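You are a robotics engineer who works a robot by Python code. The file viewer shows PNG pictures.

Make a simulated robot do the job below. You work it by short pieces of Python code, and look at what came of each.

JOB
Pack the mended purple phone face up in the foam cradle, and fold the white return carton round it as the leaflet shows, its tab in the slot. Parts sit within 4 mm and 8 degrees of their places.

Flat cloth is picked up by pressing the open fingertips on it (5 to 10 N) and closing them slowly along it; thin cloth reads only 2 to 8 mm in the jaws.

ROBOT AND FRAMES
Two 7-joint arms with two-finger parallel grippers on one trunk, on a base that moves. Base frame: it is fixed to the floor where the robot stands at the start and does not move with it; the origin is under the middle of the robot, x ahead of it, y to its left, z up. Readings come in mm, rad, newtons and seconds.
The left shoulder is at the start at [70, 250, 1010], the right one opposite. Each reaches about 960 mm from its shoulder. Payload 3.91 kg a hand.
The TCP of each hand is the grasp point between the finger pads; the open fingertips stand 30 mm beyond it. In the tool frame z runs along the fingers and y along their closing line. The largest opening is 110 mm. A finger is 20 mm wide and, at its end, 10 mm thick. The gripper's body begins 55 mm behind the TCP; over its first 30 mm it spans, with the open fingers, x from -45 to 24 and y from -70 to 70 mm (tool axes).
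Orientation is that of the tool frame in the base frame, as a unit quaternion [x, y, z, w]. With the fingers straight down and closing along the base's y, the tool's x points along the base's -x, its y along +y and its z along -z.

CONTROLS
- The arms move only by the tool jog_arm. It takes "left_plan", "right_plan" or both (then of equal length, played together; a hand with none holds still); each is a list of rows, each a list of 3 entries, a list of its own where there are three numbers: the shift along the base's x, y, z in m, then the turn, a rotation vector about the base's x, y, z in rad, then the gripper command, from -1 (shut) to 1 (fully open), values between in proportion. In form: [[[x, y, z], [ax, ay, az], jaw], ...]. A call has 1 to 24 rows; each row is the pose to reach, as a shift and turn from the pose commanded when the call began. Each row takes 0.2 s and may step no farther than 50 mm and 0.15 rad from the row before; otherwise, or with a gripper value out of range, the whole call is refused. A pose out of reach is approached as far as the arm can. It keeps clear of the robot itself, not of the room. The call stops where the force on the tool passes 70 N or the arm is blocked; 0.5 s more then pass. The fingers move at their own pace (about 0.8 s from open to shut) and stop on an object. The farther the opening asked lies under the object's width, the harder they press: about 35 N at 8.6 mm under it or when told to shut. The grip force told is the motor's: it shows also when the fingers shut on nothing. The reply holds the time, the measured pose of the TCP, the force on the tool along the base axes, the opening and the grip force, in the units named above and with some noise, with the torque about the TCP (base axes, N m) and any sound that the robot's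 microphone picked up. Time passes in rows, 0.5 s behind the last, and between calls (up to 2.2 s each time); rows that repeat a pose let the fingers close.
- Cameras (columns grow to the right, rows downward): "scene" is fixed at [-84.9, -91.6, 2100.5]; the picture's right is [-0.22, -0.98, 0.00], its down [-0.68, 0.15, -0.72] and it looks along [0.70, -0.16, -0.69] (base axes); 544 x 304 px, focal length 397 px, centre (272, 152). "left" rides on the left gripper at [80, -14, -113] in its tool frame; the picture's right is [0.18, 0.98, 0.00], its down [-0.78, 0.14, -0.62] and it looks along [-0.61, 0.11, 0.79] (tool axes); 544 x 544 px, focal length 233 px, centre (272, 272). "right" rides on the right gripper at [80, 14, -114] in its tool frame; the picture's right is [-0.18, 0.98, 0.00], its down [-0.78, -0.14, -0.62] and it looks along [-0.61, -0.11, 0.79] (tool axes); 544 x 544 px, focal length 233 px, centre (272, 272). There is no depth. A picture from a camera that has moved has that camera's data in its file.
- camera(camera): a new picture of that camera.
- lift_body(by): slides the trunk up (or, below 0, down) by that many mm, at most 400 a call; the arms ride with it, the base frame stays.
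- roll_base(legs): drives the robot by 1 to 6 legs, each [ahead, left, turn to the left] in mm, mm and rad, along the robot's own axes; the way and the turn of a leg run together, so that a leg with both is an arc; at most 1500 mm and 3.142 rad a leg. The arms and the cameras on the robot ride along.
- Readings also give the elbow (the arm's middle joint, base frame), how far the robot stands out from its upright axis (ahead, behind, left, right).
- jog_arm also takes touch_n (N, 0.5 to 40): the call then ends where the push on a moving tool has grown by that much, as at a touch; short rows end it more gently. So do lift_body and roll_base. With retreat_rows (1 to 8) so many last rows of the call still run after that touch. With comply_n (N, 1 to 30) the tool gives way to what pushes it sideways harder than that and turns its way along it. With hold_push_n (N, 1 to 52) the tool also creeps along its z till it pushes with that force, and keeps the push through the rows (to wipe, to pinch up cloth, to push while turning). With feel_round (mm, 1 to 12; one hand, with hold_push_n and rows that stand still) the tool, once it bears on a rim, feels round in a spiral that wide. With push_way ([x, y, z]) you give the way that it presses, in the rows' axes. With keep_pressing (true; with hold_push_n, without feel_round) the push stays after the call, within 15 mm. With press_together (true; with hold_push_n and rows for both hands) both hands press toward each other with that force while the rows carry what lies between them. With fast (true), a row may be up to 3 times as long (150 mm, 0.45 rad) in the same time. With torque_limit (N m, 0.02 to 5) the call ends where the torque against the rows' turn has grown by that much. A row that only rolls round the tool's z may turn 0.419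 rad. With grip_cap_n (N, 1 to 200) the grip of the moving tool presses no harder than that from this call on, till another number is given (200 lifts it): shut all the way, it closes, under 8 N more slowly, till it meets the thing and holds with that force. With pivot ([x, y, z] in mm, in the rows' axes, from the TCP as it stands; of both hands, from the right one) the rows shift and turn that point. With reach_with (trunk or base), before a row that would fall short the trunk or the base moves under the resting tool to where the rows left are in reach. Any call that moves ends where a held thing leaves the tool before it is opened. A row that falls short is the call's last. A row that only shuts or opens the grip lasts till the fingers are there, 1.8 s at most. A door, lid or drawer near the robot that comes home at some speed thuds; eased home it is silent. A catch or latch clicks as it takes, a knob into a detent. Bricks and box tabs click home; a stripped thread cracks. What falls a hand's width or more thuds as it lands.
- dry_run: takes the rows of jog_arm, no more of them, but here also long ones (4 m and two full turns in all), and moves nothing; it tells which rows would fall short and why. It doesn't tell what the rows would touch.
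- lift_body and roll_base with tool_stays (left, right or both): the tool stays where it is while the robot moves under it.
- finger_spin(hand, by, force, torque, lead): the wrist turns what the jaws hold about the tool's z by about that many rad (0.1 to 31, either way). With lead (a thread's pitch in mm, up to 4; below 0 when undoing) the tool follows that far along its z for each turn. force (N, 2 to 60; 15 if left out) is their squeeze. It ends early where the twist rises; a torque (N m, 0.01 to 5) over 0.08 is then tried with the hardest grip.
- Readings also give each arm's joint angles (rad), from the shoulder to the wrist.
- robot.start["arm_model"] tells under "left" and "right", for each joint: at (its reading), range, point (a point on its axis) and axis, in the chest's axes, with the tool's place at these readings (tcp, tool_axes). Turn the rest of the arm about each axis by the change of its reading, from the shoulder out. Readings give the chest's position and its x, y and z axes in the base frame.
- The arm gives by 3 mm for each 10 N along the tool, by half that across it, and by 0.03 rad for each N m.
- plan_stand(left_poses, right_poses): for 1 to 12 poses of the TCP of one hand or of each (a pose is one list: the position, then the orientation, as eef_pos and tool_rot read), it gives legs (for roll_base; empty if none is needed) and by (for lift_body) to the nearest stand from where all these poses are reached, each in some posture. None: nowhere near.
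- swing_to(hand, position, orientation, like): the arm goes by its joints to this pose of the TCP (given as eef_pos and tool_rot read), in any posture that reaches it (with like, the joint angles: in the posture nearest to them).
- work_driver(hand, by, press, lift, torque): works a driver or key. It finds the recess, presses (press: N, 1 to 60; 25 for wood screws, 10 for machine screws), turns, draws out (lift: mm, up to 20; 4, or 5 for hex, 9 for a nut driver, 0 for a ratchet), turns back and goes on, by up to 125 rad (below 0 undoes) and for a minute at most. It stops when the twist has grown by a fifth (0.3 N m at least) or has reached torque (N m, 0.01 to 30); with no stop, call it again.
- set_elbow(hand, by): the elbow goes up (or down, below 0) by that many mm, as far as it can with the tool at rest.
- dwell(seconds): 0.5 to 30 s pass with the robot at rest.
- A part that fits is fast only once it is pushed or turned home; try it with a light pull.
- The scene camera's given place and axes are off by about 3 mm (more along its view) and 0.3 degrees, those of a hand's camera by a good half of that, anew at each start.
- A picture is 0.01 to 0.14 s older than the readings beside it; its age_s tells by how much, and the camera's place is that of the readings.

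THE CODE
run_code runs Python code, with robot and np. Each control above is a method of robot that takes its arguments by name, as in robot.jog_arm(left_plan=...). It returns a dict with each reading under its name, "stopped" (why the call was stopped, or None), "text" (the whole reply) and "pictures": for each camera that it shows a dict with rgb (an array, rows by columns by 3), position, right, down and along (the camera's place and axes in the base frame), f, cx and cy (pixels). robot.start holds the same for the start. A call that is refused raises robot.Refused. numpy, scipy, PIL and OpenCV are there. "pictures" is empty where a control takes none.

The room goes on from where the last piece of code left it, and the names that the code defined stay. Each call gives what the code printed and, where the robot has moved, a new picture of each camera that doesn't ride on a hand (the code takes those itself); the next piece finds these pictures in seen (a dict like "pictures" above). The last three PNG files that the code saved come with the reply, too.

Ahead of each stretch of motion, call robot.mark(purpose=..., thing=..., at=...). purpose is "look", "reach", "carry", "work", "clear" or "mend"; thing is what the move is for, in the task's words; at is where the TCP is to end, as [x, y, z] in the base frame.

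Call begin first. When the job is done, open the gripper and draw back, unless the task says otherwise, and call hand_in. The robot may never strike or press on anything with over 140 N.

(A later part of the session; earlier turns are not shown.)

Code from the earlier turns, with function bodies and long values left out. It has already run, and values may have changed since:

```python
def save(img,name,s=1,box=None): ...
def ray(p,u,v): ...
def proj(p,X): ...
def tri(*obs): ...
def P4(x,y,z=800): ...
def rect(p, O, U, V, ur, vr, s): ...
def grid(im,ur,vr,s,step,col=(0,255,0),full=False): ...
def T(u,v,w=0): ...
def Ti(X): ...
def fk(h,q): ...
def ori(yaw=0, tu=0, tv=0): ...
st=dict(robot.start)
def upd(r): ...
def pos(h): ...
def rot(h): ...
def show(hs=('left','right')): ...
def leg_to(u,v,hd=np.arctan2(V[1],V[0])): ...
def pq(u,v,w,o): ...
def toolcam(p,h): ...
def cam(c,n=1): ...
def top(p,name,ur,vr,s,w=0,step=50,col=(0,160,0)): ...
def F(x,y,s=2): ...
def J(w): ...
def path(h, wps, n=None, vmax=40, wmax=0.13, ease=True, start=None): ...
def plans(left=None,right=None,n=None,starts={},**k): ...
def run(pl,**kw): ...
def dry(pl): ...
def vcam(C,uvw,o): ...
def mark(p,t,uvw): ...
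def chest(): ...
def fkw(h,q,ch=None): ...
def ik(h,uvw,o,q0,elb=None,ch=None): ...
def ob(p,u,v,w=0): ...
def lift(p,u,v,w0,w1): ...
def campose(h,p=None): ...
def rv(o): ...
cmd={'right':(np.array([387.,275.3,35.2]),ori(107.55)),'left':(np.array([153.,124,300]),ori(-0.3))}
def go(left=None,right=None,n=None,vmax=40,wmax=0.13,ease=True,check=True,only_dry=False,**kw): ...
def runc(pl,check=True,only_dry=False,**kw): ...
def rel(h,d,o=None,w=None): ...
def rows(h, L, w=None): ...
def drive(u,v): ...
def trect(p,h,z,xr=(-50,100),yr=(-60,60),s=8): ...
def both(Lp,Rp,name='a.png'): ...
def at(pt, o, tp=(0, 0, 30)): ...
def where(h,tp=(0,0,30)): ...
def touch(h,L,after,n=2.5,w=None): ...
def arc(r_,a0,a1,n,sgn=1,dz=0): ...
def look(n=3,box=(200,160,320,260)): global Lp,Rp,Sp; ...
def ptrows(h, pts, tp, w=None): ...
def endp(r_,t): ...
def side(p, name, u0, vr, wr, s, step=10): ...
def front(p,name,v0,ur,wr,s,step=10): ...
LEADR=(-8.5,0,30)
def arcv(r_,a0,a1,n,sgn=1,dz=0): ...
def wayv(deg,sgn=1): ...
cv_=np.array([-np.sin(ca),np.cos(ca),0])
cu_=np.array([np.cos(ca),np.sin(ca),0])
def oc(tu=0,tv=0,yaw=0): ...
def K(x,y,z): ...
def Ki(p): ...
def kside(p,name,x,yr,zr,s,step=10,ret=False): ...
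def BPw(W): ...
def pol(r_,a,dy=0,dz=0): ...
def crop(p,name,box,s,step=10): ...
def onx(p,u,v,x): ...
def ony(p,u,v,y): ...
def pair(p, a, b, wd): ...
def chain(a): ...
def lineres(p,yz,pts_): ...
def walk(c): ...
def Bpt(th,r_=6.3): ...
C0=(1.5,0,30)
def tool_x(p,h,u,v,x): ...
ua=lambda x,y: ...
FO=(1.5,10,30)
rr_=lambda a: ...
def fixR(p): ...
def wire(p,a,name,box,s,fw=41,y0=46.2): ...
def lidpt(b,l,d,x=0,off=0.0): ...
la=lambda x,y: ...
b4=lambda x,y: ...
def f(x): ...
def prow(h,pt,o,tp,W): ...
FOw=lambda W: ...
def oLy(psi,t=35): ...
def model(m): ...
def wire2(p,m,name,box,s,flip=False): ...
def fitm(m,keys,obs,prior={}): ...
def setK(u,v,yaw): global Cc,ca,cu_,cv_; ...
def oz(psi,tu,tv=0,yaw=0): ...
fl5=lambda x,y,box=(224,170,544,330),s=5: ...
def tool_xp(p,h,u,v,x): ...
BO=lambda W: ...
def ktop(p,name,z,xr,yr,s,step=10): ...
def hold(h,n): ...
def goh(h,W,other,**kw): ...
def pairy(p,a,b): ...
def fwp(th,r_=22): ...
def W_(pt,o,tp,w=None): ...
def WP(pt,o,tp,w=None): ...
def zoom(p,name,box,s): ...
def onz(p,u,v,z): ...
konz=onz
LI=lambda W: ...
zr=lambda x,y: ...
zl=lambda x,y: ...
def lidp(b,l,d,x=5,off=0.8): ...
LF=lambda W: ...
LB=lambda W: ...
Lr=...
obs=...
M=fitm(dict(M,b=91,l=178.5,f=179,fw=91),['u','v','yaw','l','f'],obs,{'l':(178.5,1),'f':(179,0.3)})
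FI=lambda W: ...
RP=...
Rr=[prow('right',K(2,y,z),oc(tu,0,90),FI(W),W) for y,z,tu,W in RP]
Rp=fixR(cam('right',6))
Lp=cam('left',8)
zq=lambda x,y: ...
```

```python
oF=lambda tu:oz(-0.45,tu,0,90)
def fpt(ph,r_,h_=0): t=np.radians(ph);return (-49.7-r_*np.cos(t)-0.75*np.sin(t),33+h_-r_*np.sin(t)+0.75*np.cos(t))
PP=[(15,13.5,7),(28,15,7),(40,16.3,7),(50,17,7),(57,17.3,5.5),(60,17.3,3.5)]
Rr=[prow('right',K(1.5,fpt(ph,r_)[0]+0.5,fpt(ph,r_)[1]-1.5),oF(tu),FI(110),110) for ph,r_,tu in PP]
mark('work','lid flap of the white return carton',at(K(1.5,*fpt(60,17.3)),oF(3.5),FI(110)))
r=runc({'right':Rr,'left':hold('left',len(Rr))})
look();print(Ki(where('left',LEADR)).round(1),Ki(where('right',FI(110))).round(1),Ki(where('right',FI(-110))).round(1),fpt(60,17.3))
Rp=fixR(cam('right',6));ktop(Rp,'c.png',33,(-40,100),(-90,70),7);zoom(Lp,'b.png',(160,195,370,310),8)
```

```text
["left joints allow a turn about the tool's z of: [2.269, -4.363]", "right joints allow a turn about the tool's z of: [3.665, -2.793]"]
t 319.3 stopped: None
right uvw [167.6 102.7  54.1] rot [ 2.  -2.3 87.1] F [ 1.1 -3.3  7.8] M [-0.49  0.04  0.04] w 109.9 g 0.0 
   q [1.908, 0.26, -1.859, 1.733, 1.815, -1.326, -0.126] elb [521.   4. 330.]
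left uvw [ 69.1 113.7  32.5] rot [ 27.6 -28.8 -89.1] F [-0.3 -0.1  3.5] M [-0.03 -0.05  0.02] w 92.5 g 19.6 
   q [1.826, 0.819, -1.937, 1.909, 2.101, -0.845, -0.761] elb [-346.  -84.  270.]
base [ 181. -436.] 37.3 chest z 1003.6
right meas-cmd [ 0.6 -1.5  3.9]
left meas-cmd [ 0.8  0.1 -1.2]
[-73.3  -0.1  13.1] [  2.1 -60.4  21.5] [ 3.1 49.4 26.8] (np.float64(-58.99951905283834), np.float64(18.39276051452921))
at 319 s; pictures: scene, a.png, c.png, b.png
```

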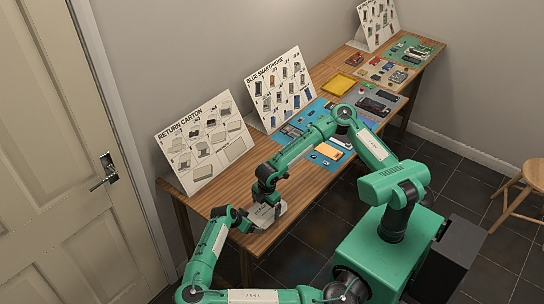

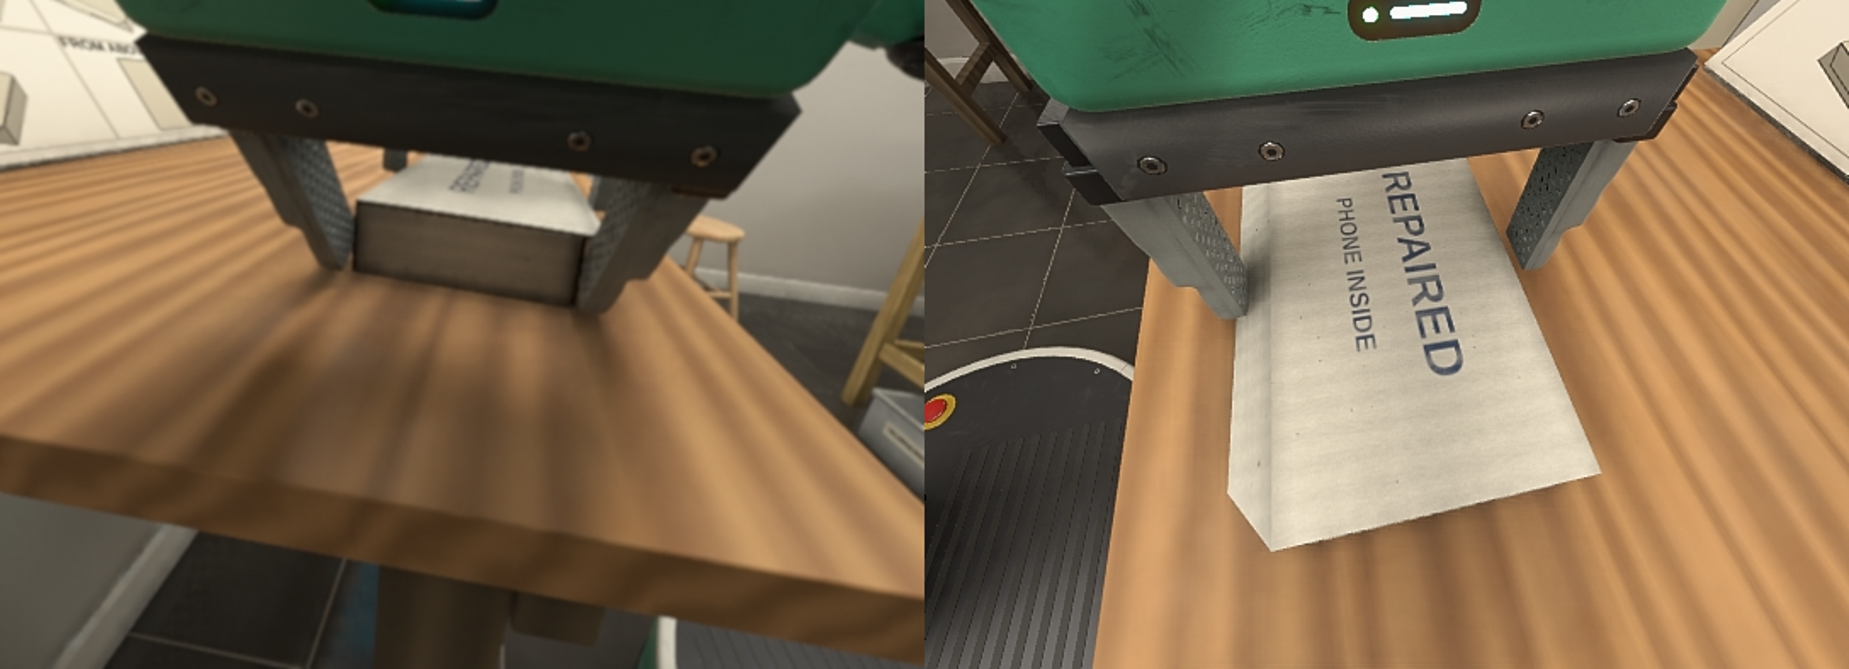

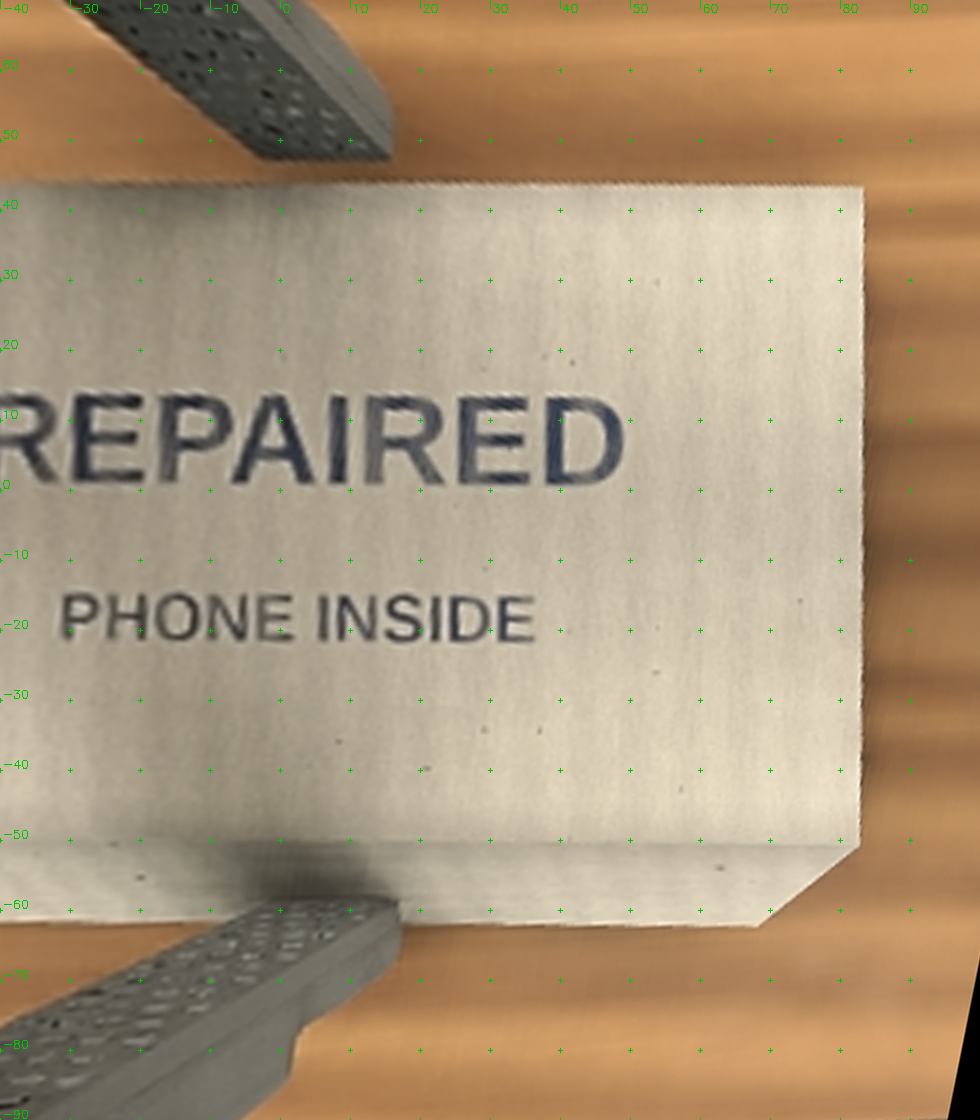

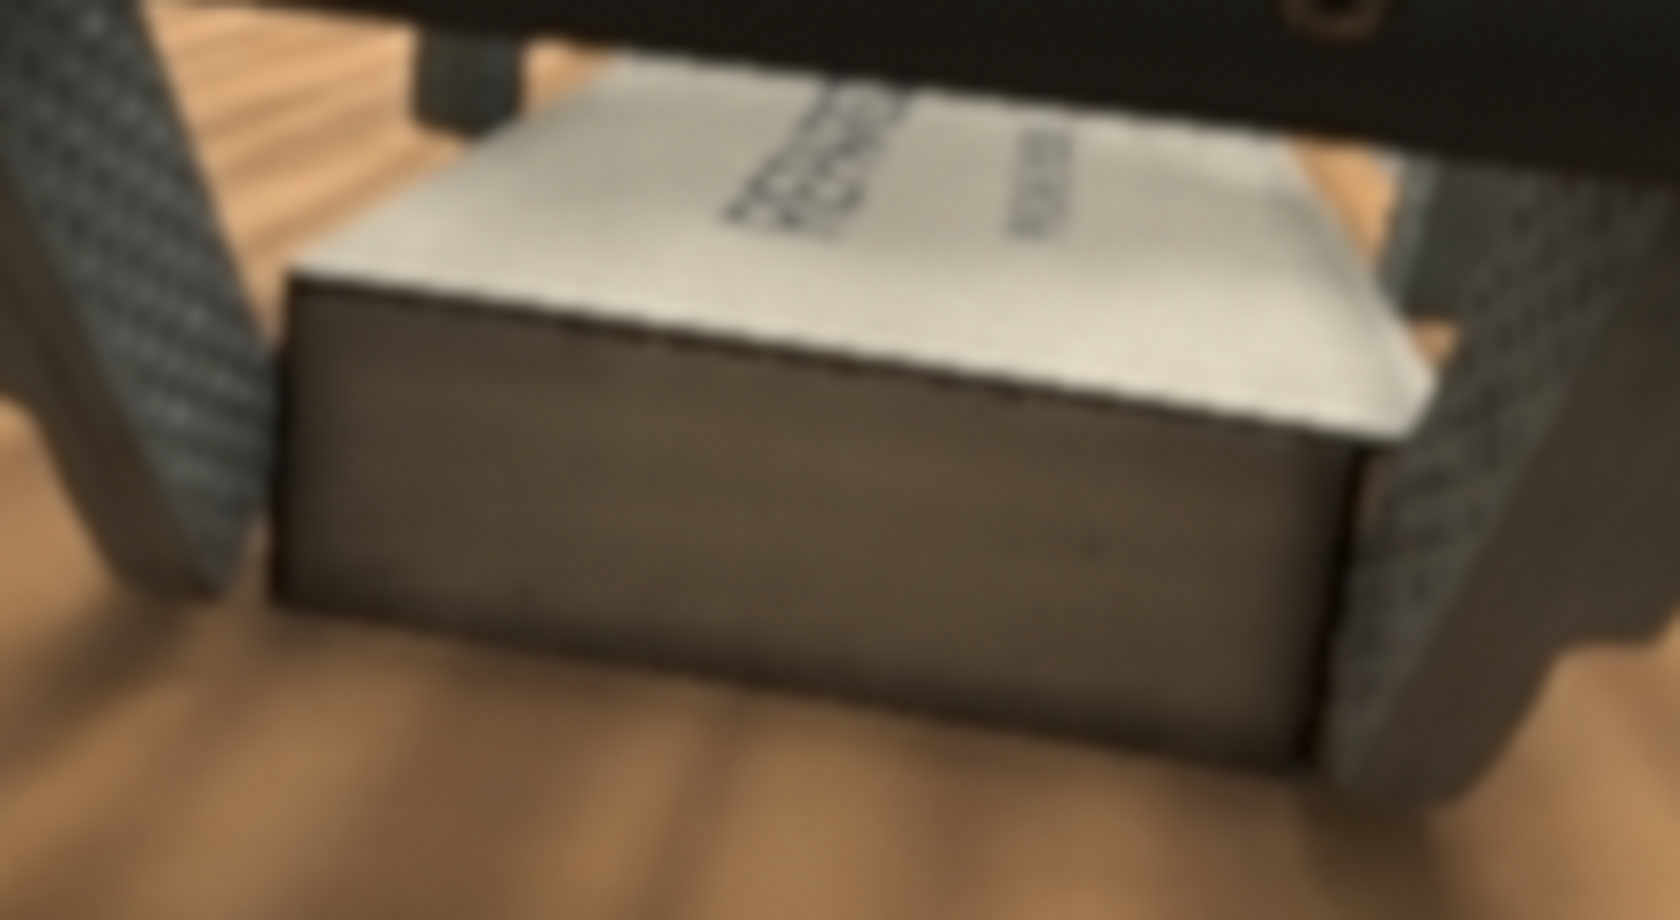

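```python
from scipy.ndimage import map_coordinates
def lidz(p,ys=(-20,-30,-38,-42)):
    # height of the lid's bright top edge at the carton's left end
    g=p['rgb'].astype(float).mean(2);out=[]
    for y in ys:
        zs=np.arange(45,24,-0.1);q=np.array([proj(p,T(*K(-81,y,z))) for z in zs]);v=map_coordinates(g,[q[:,1]-0.5,q[:,0]-0.5],order=1)
        i0=np.argmax(v);lo=v[i0:].min();i=i0+np.argmax(v[i0:]<(v[i0]+lo)/2);out.append(round(zs[i],1))
    return out
def flapang(p,uv,cy=-50.2,cz=32):
    zs=np.arange(32,5,-0.1);P=np.array([konz(p,*uv,z) for z in zs]);i=np.argmin(abs(np.hypot(P[:,1]-cy,P[:,2]-cz)-21.6));return P[i].round(1),round(np.degrees(np.arctan2(cz-P[i,2],cy-P[i,1]))+2,1)
Lshut=cam('left',8);print('lid',lidz(Lshut),flapang(Rp,ua(1228,493)))
Rr=[prow('right',K(1.5,y,z),oF(tu),FI(110),110) for y,z,tu in[(-57.5,18,2.8),(-56.5,19.2,2),(-55.6,20,1.2),(-55.2,20.2,1)]]
mark('work','tab of the white return carton',at(K(1.5,-50,18),oF(0),FI(97)))
r=runc({'right':Rr,'left':hold('left',len(Rr))})
look(6);print(Ki(where('left',LEADR)).round(1),Ki(where('right',FI(110))).round(1),Ki(where('right',FI(-110))).round(1),'lid',lidz(Lp))
Rp=fixR(cam('right',6));ktop(Rp,'c.png',33,(-40,100),(-90,70),7);zoom(Lp,'b.png',(160,195,370,310),8)
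```

```text
lid [np.float64(30.6), np.float64(30.4), np.float64(30.2), np.float64(30.1)] (array([ 66.5, -66.4,  17.7]), np.float64(43.5))
["left joints allow a turn about the tool's z of: [2.269, -4.363]", "right joints allow a turn about the tool's z of: [3.665, -2.793]"]
t 320.5 stopped: None
right uvw [167.7 106.5  52.5] rot [-0.  -0.5 87.2] F [ 1.9 -6.2  2.3] M [-0.34 -0.04  0.17] w 109.9 g 0.4 
   q [1.888, 0.257, -1.85, 1.696, 1.85, -1.349, -0.166] elb [518.   7. 321.]
left uvw [ 68.7 115.1  33.4] rot [ 27.8 -28.4 -88.3] F [-2.2  4.5  1.7] M [ 0.06 -0.02  0.38] w 92.5 g 19.4 
   q [1.829, 0.819, -1.941, 1.909, 2.096, -0.838, -0.747] elb [-349.  -80.  271.]
base [ 181. -436.] 37.3 chest z 1003.6
right meas-cmd [ 0.5 -2.4  1.3]
left meas-cmd [ 0.4  1.5 -0.3]
[-73.8   1.7  14. ] [  2.4 -58.   22.2] [ 3.1 52.  22.8] lid [np.float64(30.8), np.float64(30.6), np.float64(30.5), np.float64(30.3)]
at 321 s; pictures: scene, a.png, c.png, b.png
```

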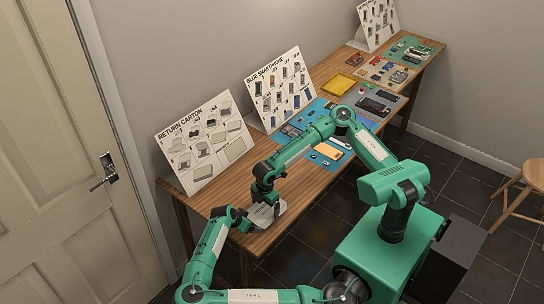

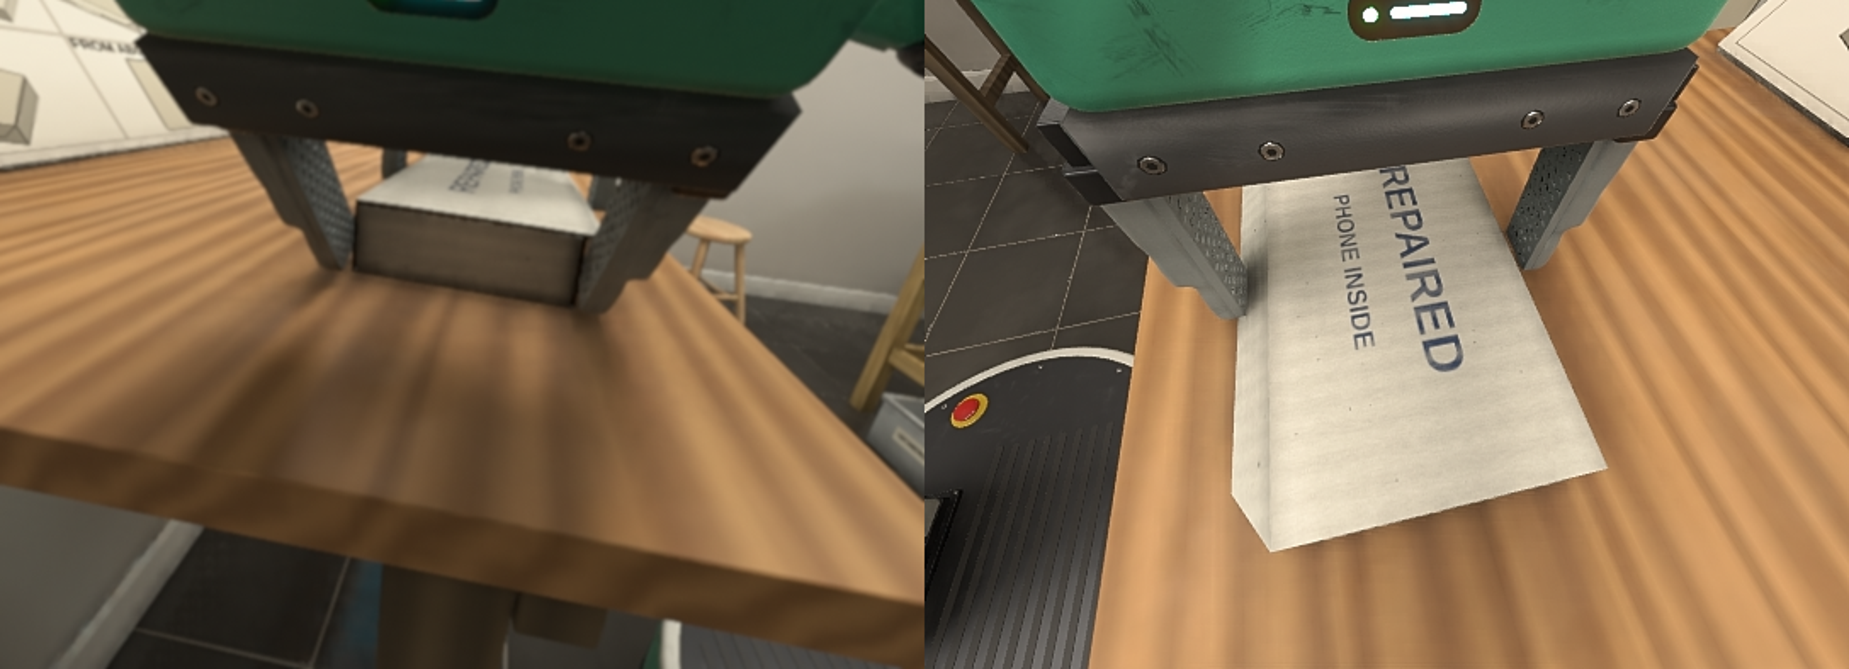

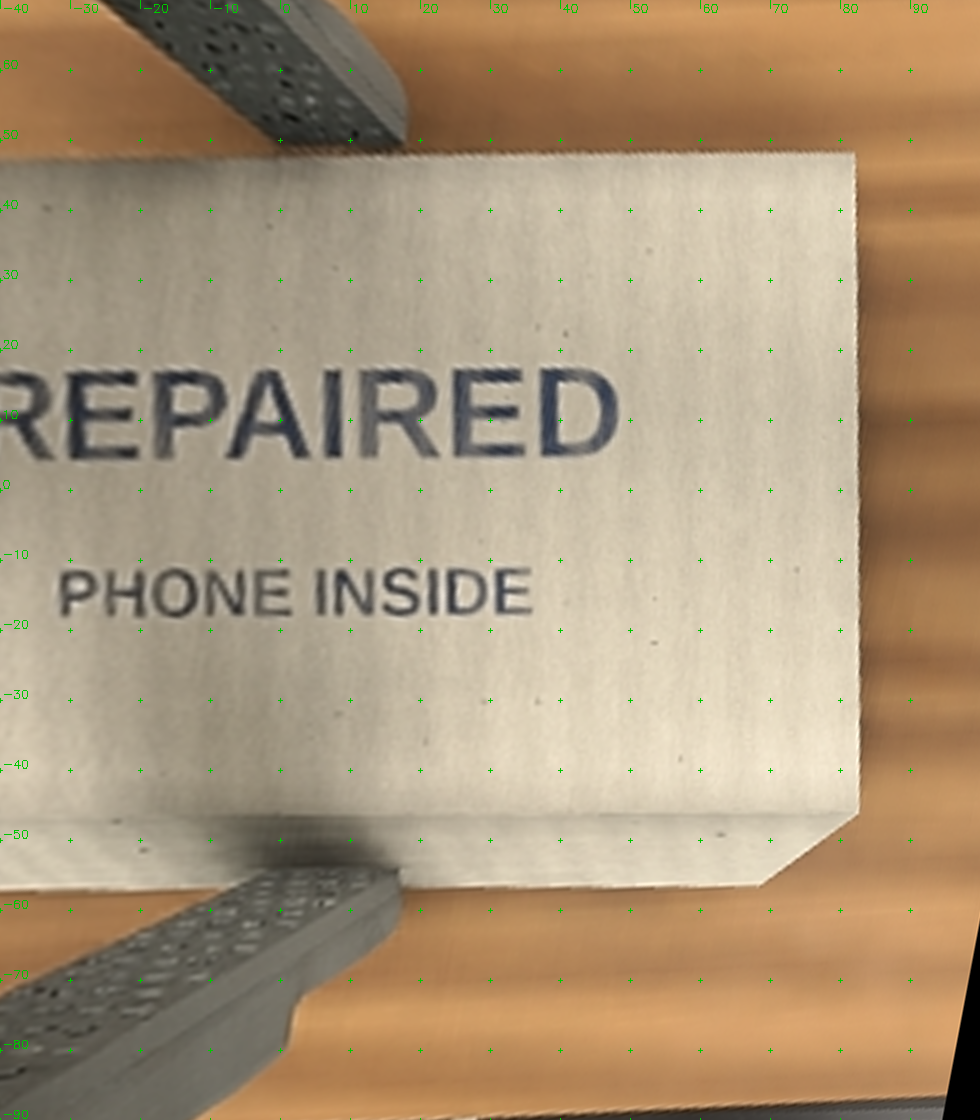

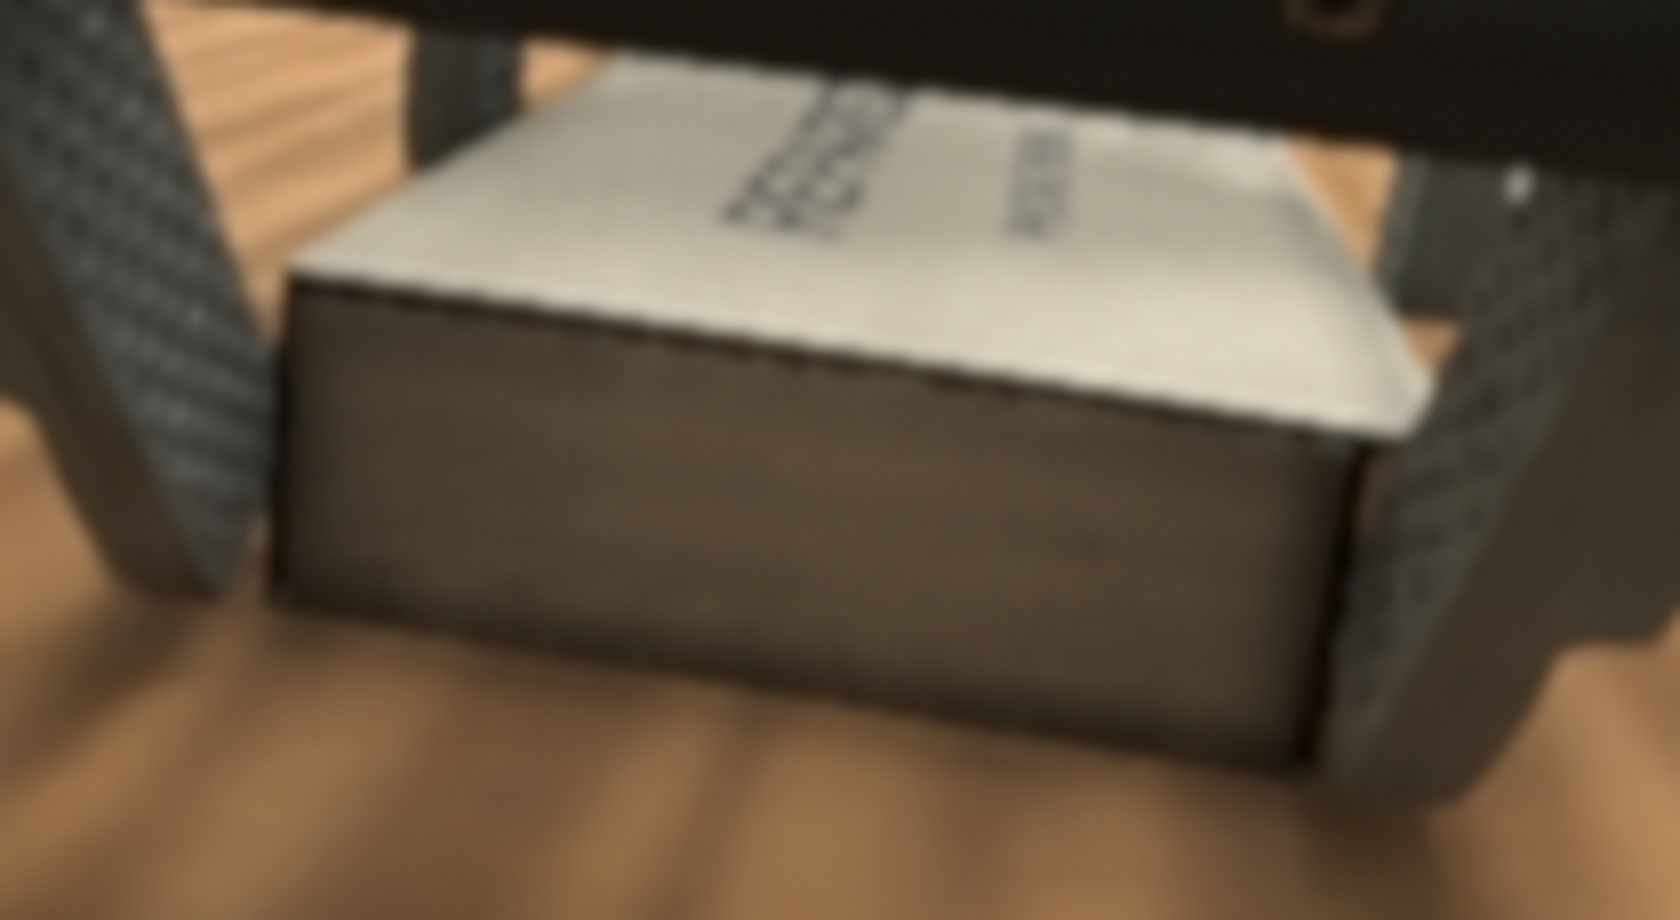

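```python
def sq(L):
    Rr=[prow('right',K(1.5,y,z),oF(tu),C0,W) for y,z,tu,W in L]
    r=runc({'right':Rr,'left':hold('left',len(Rr))})
    global Rp
    look(6);W=st['right_grip_width'];print(Ki(where('left',LEADR)).round(1),Ki(where('right',FI(W))).round(1),Ki(where('right',FI(-W))).round(1),'lid',lidz(Lp))
    Rp=fixR(cam('right',6));ktop(Rp,'c.png',33,(-40,100),(-90,70),7);zoom(Lp,'b.png',(160,195,370,310),8)
    return r
r=sq([(-3,20,0.8,110),(-5.3,19.3,0.6,106.5),(-5.5,18.8,0.5,103),(-5.3,18.6,0.5,99.8)])
```

```text
["left joints allow a turn about the tool's z of: [2.269, -4.363]", "right joints allow a turn about the tool's z of: [3.665, -2.793]"]
t 321.6 stopped: None
right uvw [167.1 104.7  52.4] rot [ 0.2 -0.6 87. ] F [2.2 1.5 6. ] M [ 0.02 -0.02 -0.05] w 101.2 g 8.1 
   q [1.89, 0.257, -1.85, 1.703, 1.845, -1.347, -0.15] elb [518.   7. 321.]
left uvw [ 69.  113.4  34.1] rot [ 27.7 -28.7 -88.5] F [-2.5  1.5  3.1] M [ 0.01 -0.02  0.24] w 92.5 g 19.3 
   q [1.829, 0.82, -1.939, 1.911, 2.098, -0.841, -0.75] elb [-349.  -80.  271.]
base [ 181. -436.] 37.3 chest z 1004.1
right meas-cmd [0.6 0.6 3.8]
left meas-cmd [ 0.7 -0.3  0.4]
[-73.4  -0.2  14.8] [  1.6 -55.3  22. ] [ 2.7 45.9 22.9] lid [np.float64(31.0), np.float64(30.9), np.float64(30.8), np.float64(30.7)]
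at 322 s; pictures: scene, a.png, c.png, b.png
```

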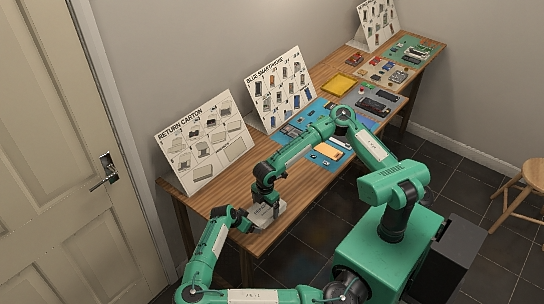

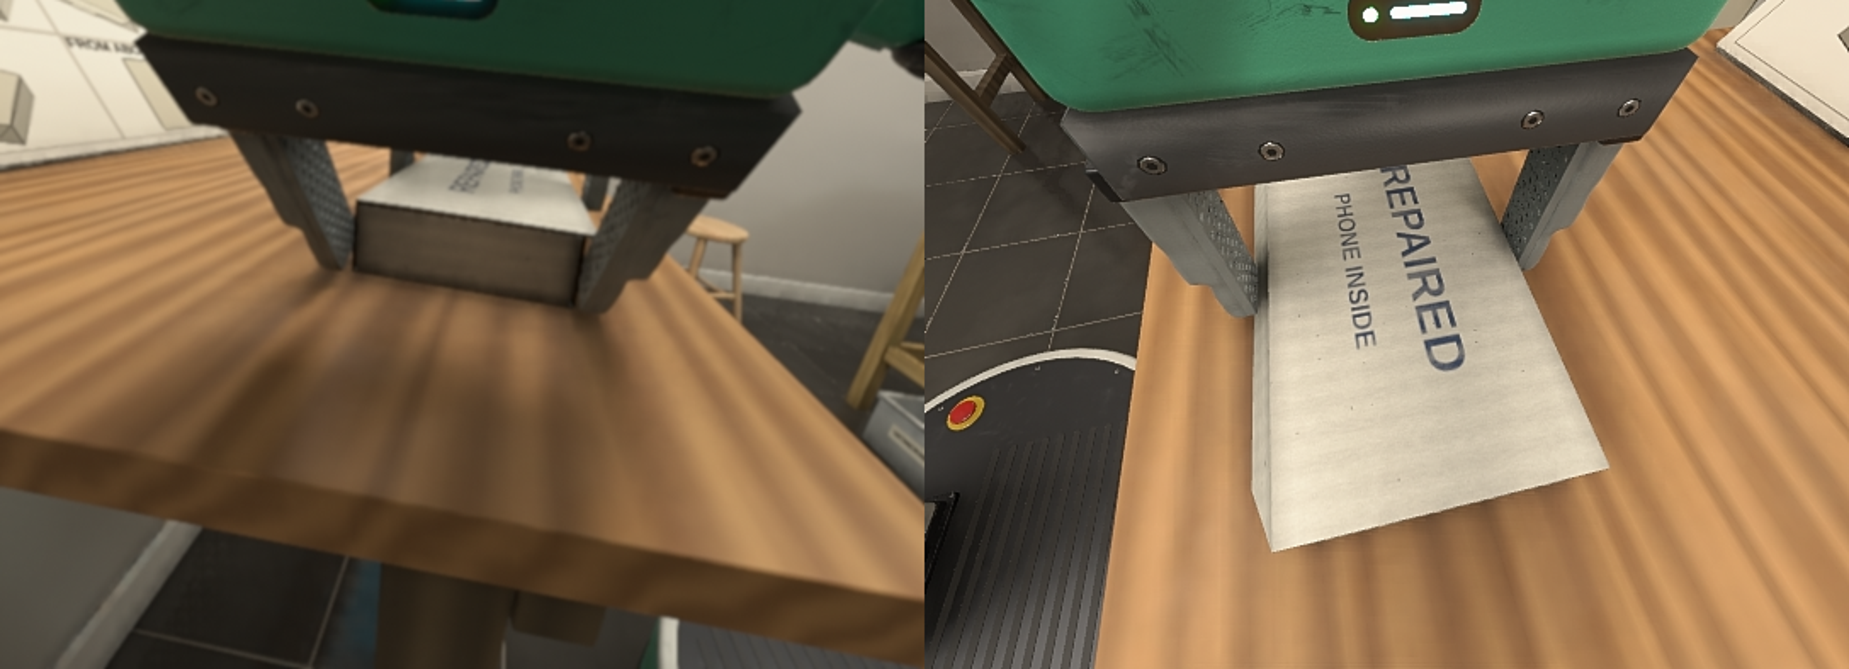

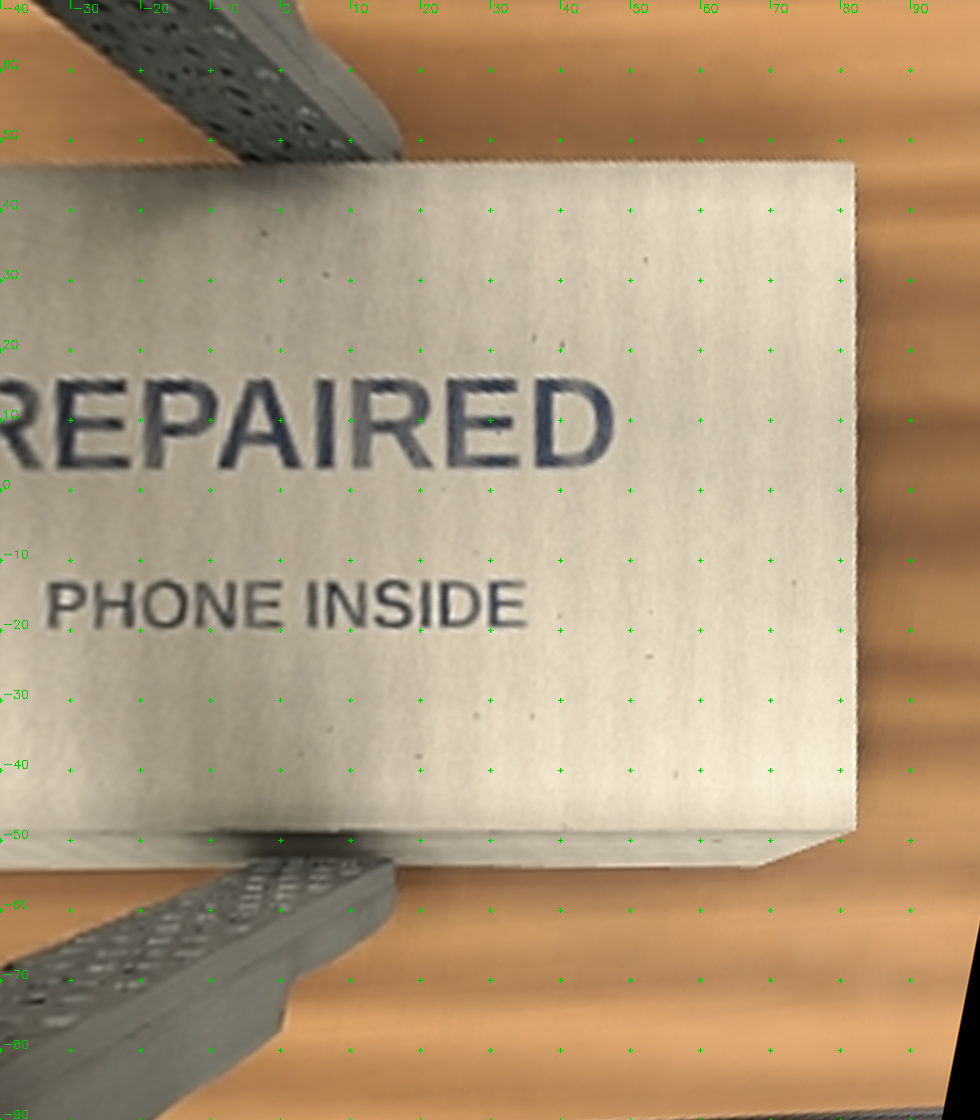

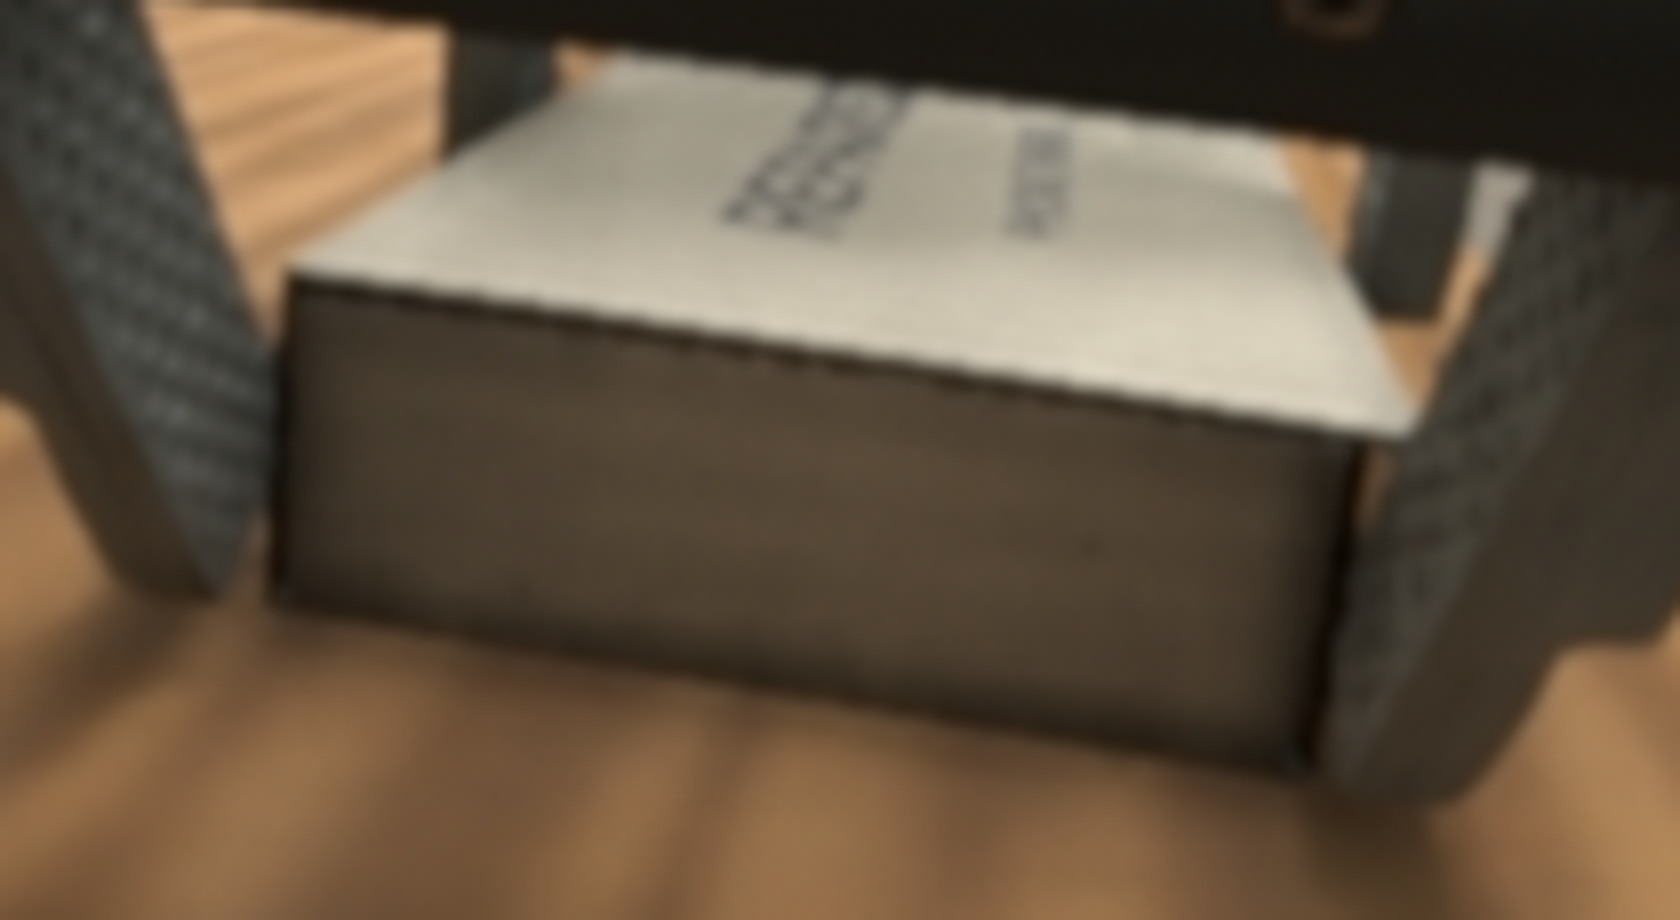

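```python
r=sq([(-5,20.3,0,99.8),(-4.9,21.6,-0.7,99.8),(-4.9,22.3,-1.3,99.8)])
```

```text
["left joints allow a turn about the tool's z of: [2.269, -4.363]", "right joints allow a turn about the tool's z of: [3.665, -2.793]"]
t 322.5 stopped: None
right uvw [165.4 105.4  53.5] rot [-0.9  0.6 86.7] F [3.  1.4 1.8] M [ 0.08 -0.06 -0.06] w 101.5 g 8.4 
   q [1.883, 0.258, -1.843, 1.691, 1.866, -1.36, -0.164] elb [517.   9. 320.]
left uvw [ 69.  113.1  34.1] rot [ 27.6 -28.6 -88.7] F [-2.7  1.1  3.6] M [ 0.02 -0.08  0.12] w 92.5 g 19.1 
   q [1.829, 0.82, -1.939, 1.911, 2.1, -0.843, -0.754] elb [-347.  -81.  270.]
base [ 181. -436.] 37.3 chest z 1004.0
right meas-cmd [-1.2 -0.1  1.2]
left meas-cmd [ 0.7 -0.6  0.4]
[-73.4  -0.6  14.7] [ -0.4 -55.6  24.3] [ 1.2 45.9 22.7] lid [np.float64(31.3), np.float64(31.4), np.float64(31.4), np.float64(31.4)]
at 323 s; pictures: scene, a.png, c.png, b.png
```

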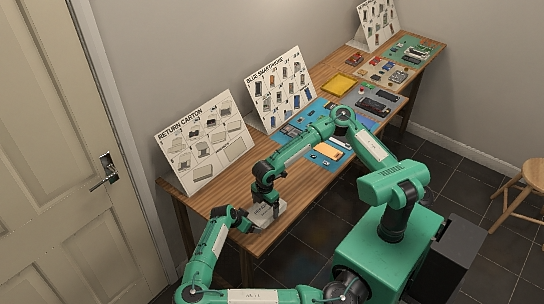

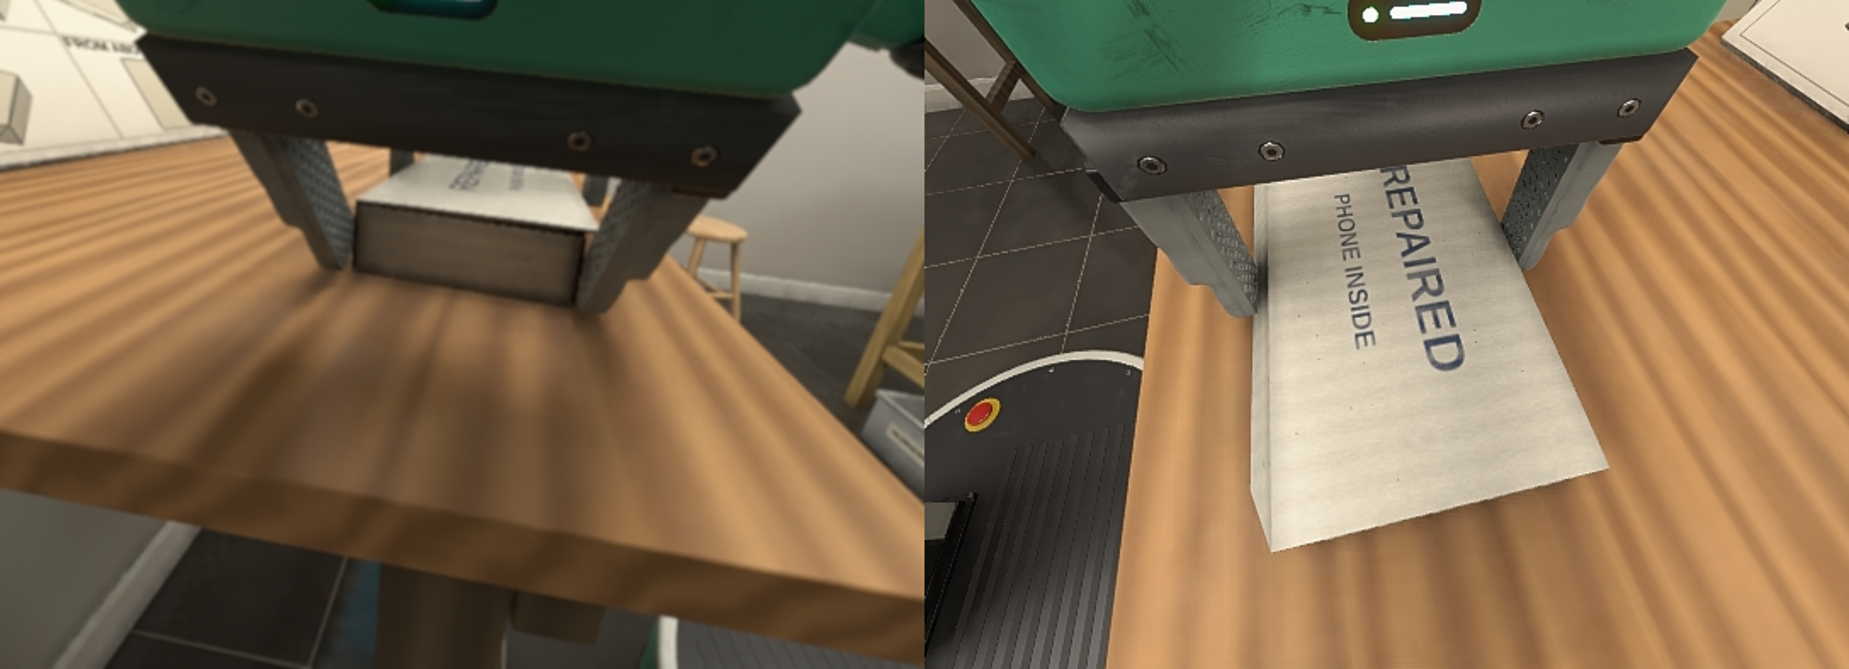

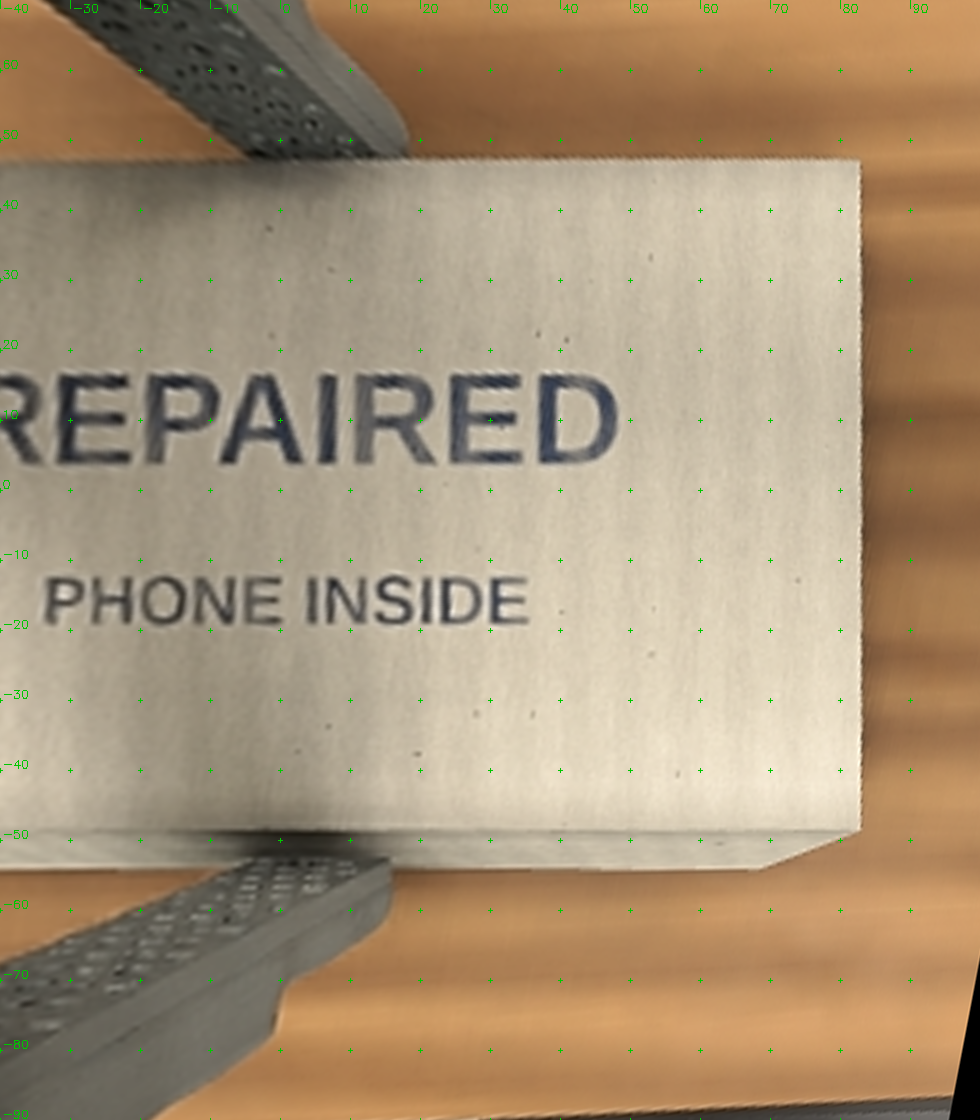

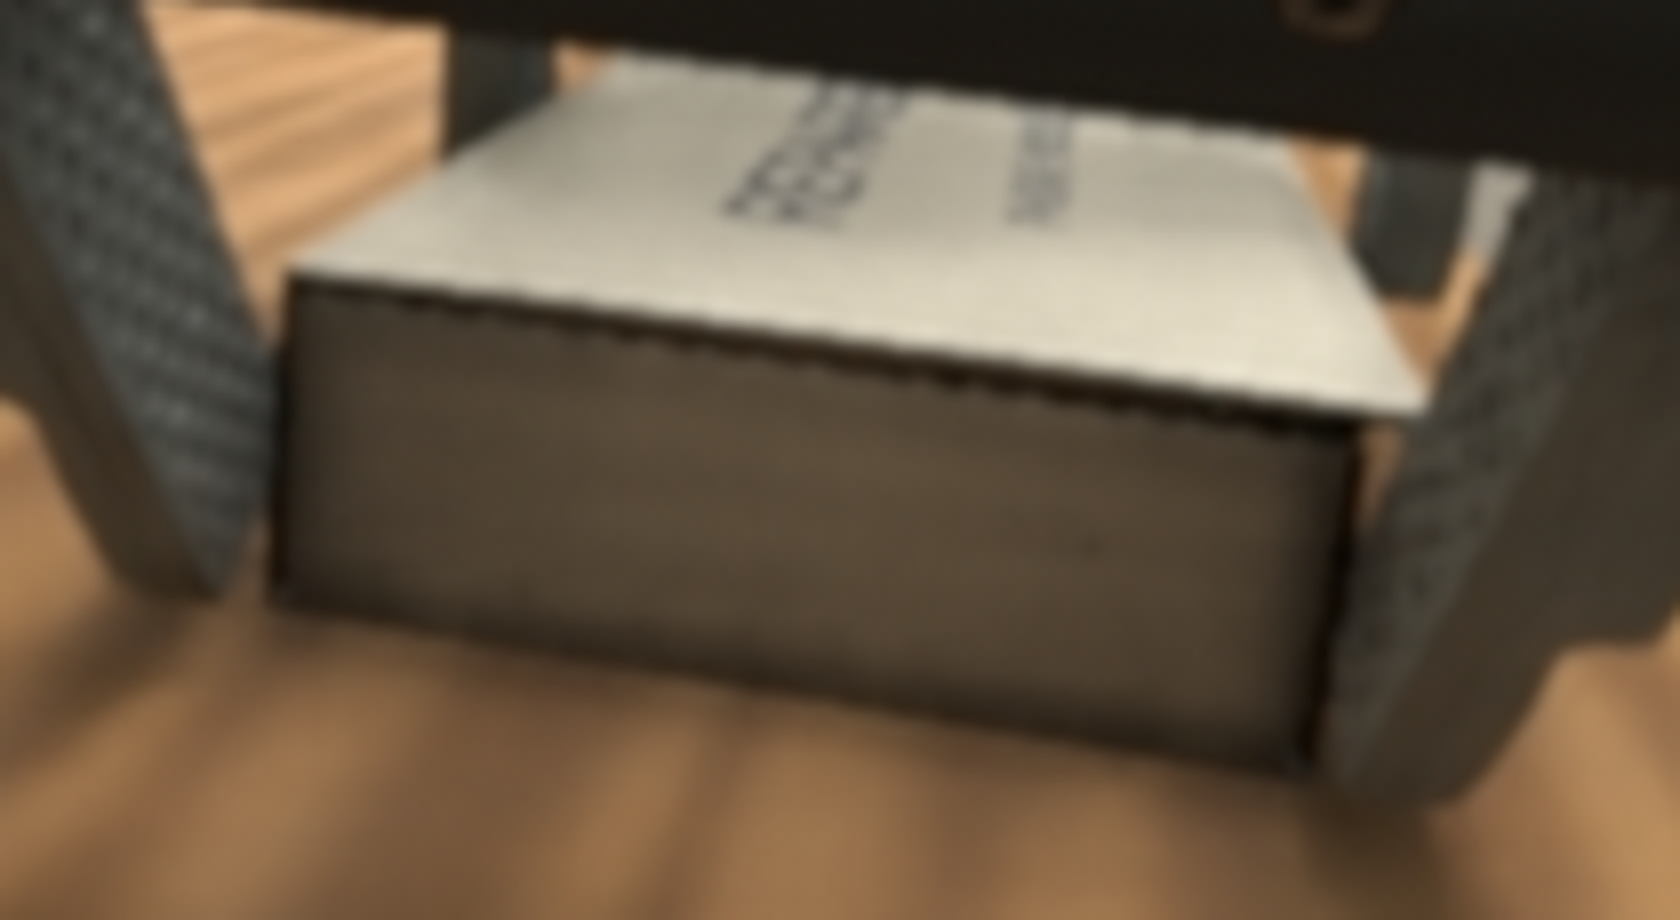

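```python
r=sq([(-3.6,22.3,-1.3,96.4),(-3.3,22.3,-1.3,96.4)]);print(r['text'][-300:])
```

```text
["left joints allow a turn about the tool's z of: [2.269, -4.363]", "right joints allow a turn about the tool's z of: [3.665, -2.793]"]
t 323.1 stopped: None
right uvw [167.6 105.4  52.7] rot [-1.   0.6 86.7] F [ 1.7 -0.2  2.2] M [ 0.12 -0.06 -0.27] w 98.0 g 8.1 
   q [1.881, 0.258, -1.841, 1.686, 1.868, -1.361, -0.168] elb [518.   7. 319.]
left uvw [ 68.8 112.7  34.3] rot [ 27.6 -28.6 -88.8] F [-2.   0.4  3.3] M [-0.02  0.    0.05] w 92.5 g 19.8 
   q [1.829, 0.82, -1.937, 1.911, 2.1, -0.843, -0.756] elb [-347.  -81.  270.]
base [ 181. -436.] 37.3 chest z 1004.0
right meas-cmd [ 0.9 -1.7  0.4]
left meas-cmd [ 0.5 -0.9  0.6]
[-73.6  -1.   14.9] [  1.9 -53.8  23.6] [ 3.4 44.1 21.8] lid [np.float64(32.4), np.float64(32.7), np.float64(32.7), np.float64(32.9)]
about the tool's z of: [3.665, -2.793]
trunk travel left (down, up): [-439.0, 501.0]
robot x, y, heading: [471.1, -623.5, 0.651]
stands out: [611.0, 290.0, 611.0, 402.0]
chest position: [474.8, -619.4, 1004.0]
chest axes: [[0.7942, 0.6076, -0.0038], [-0.6076, 0.7942, -0.0007], [0.0026, 0.0029, 1.0]]
at 323 s; pictures: scene, a.png, c.png, b.png
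```

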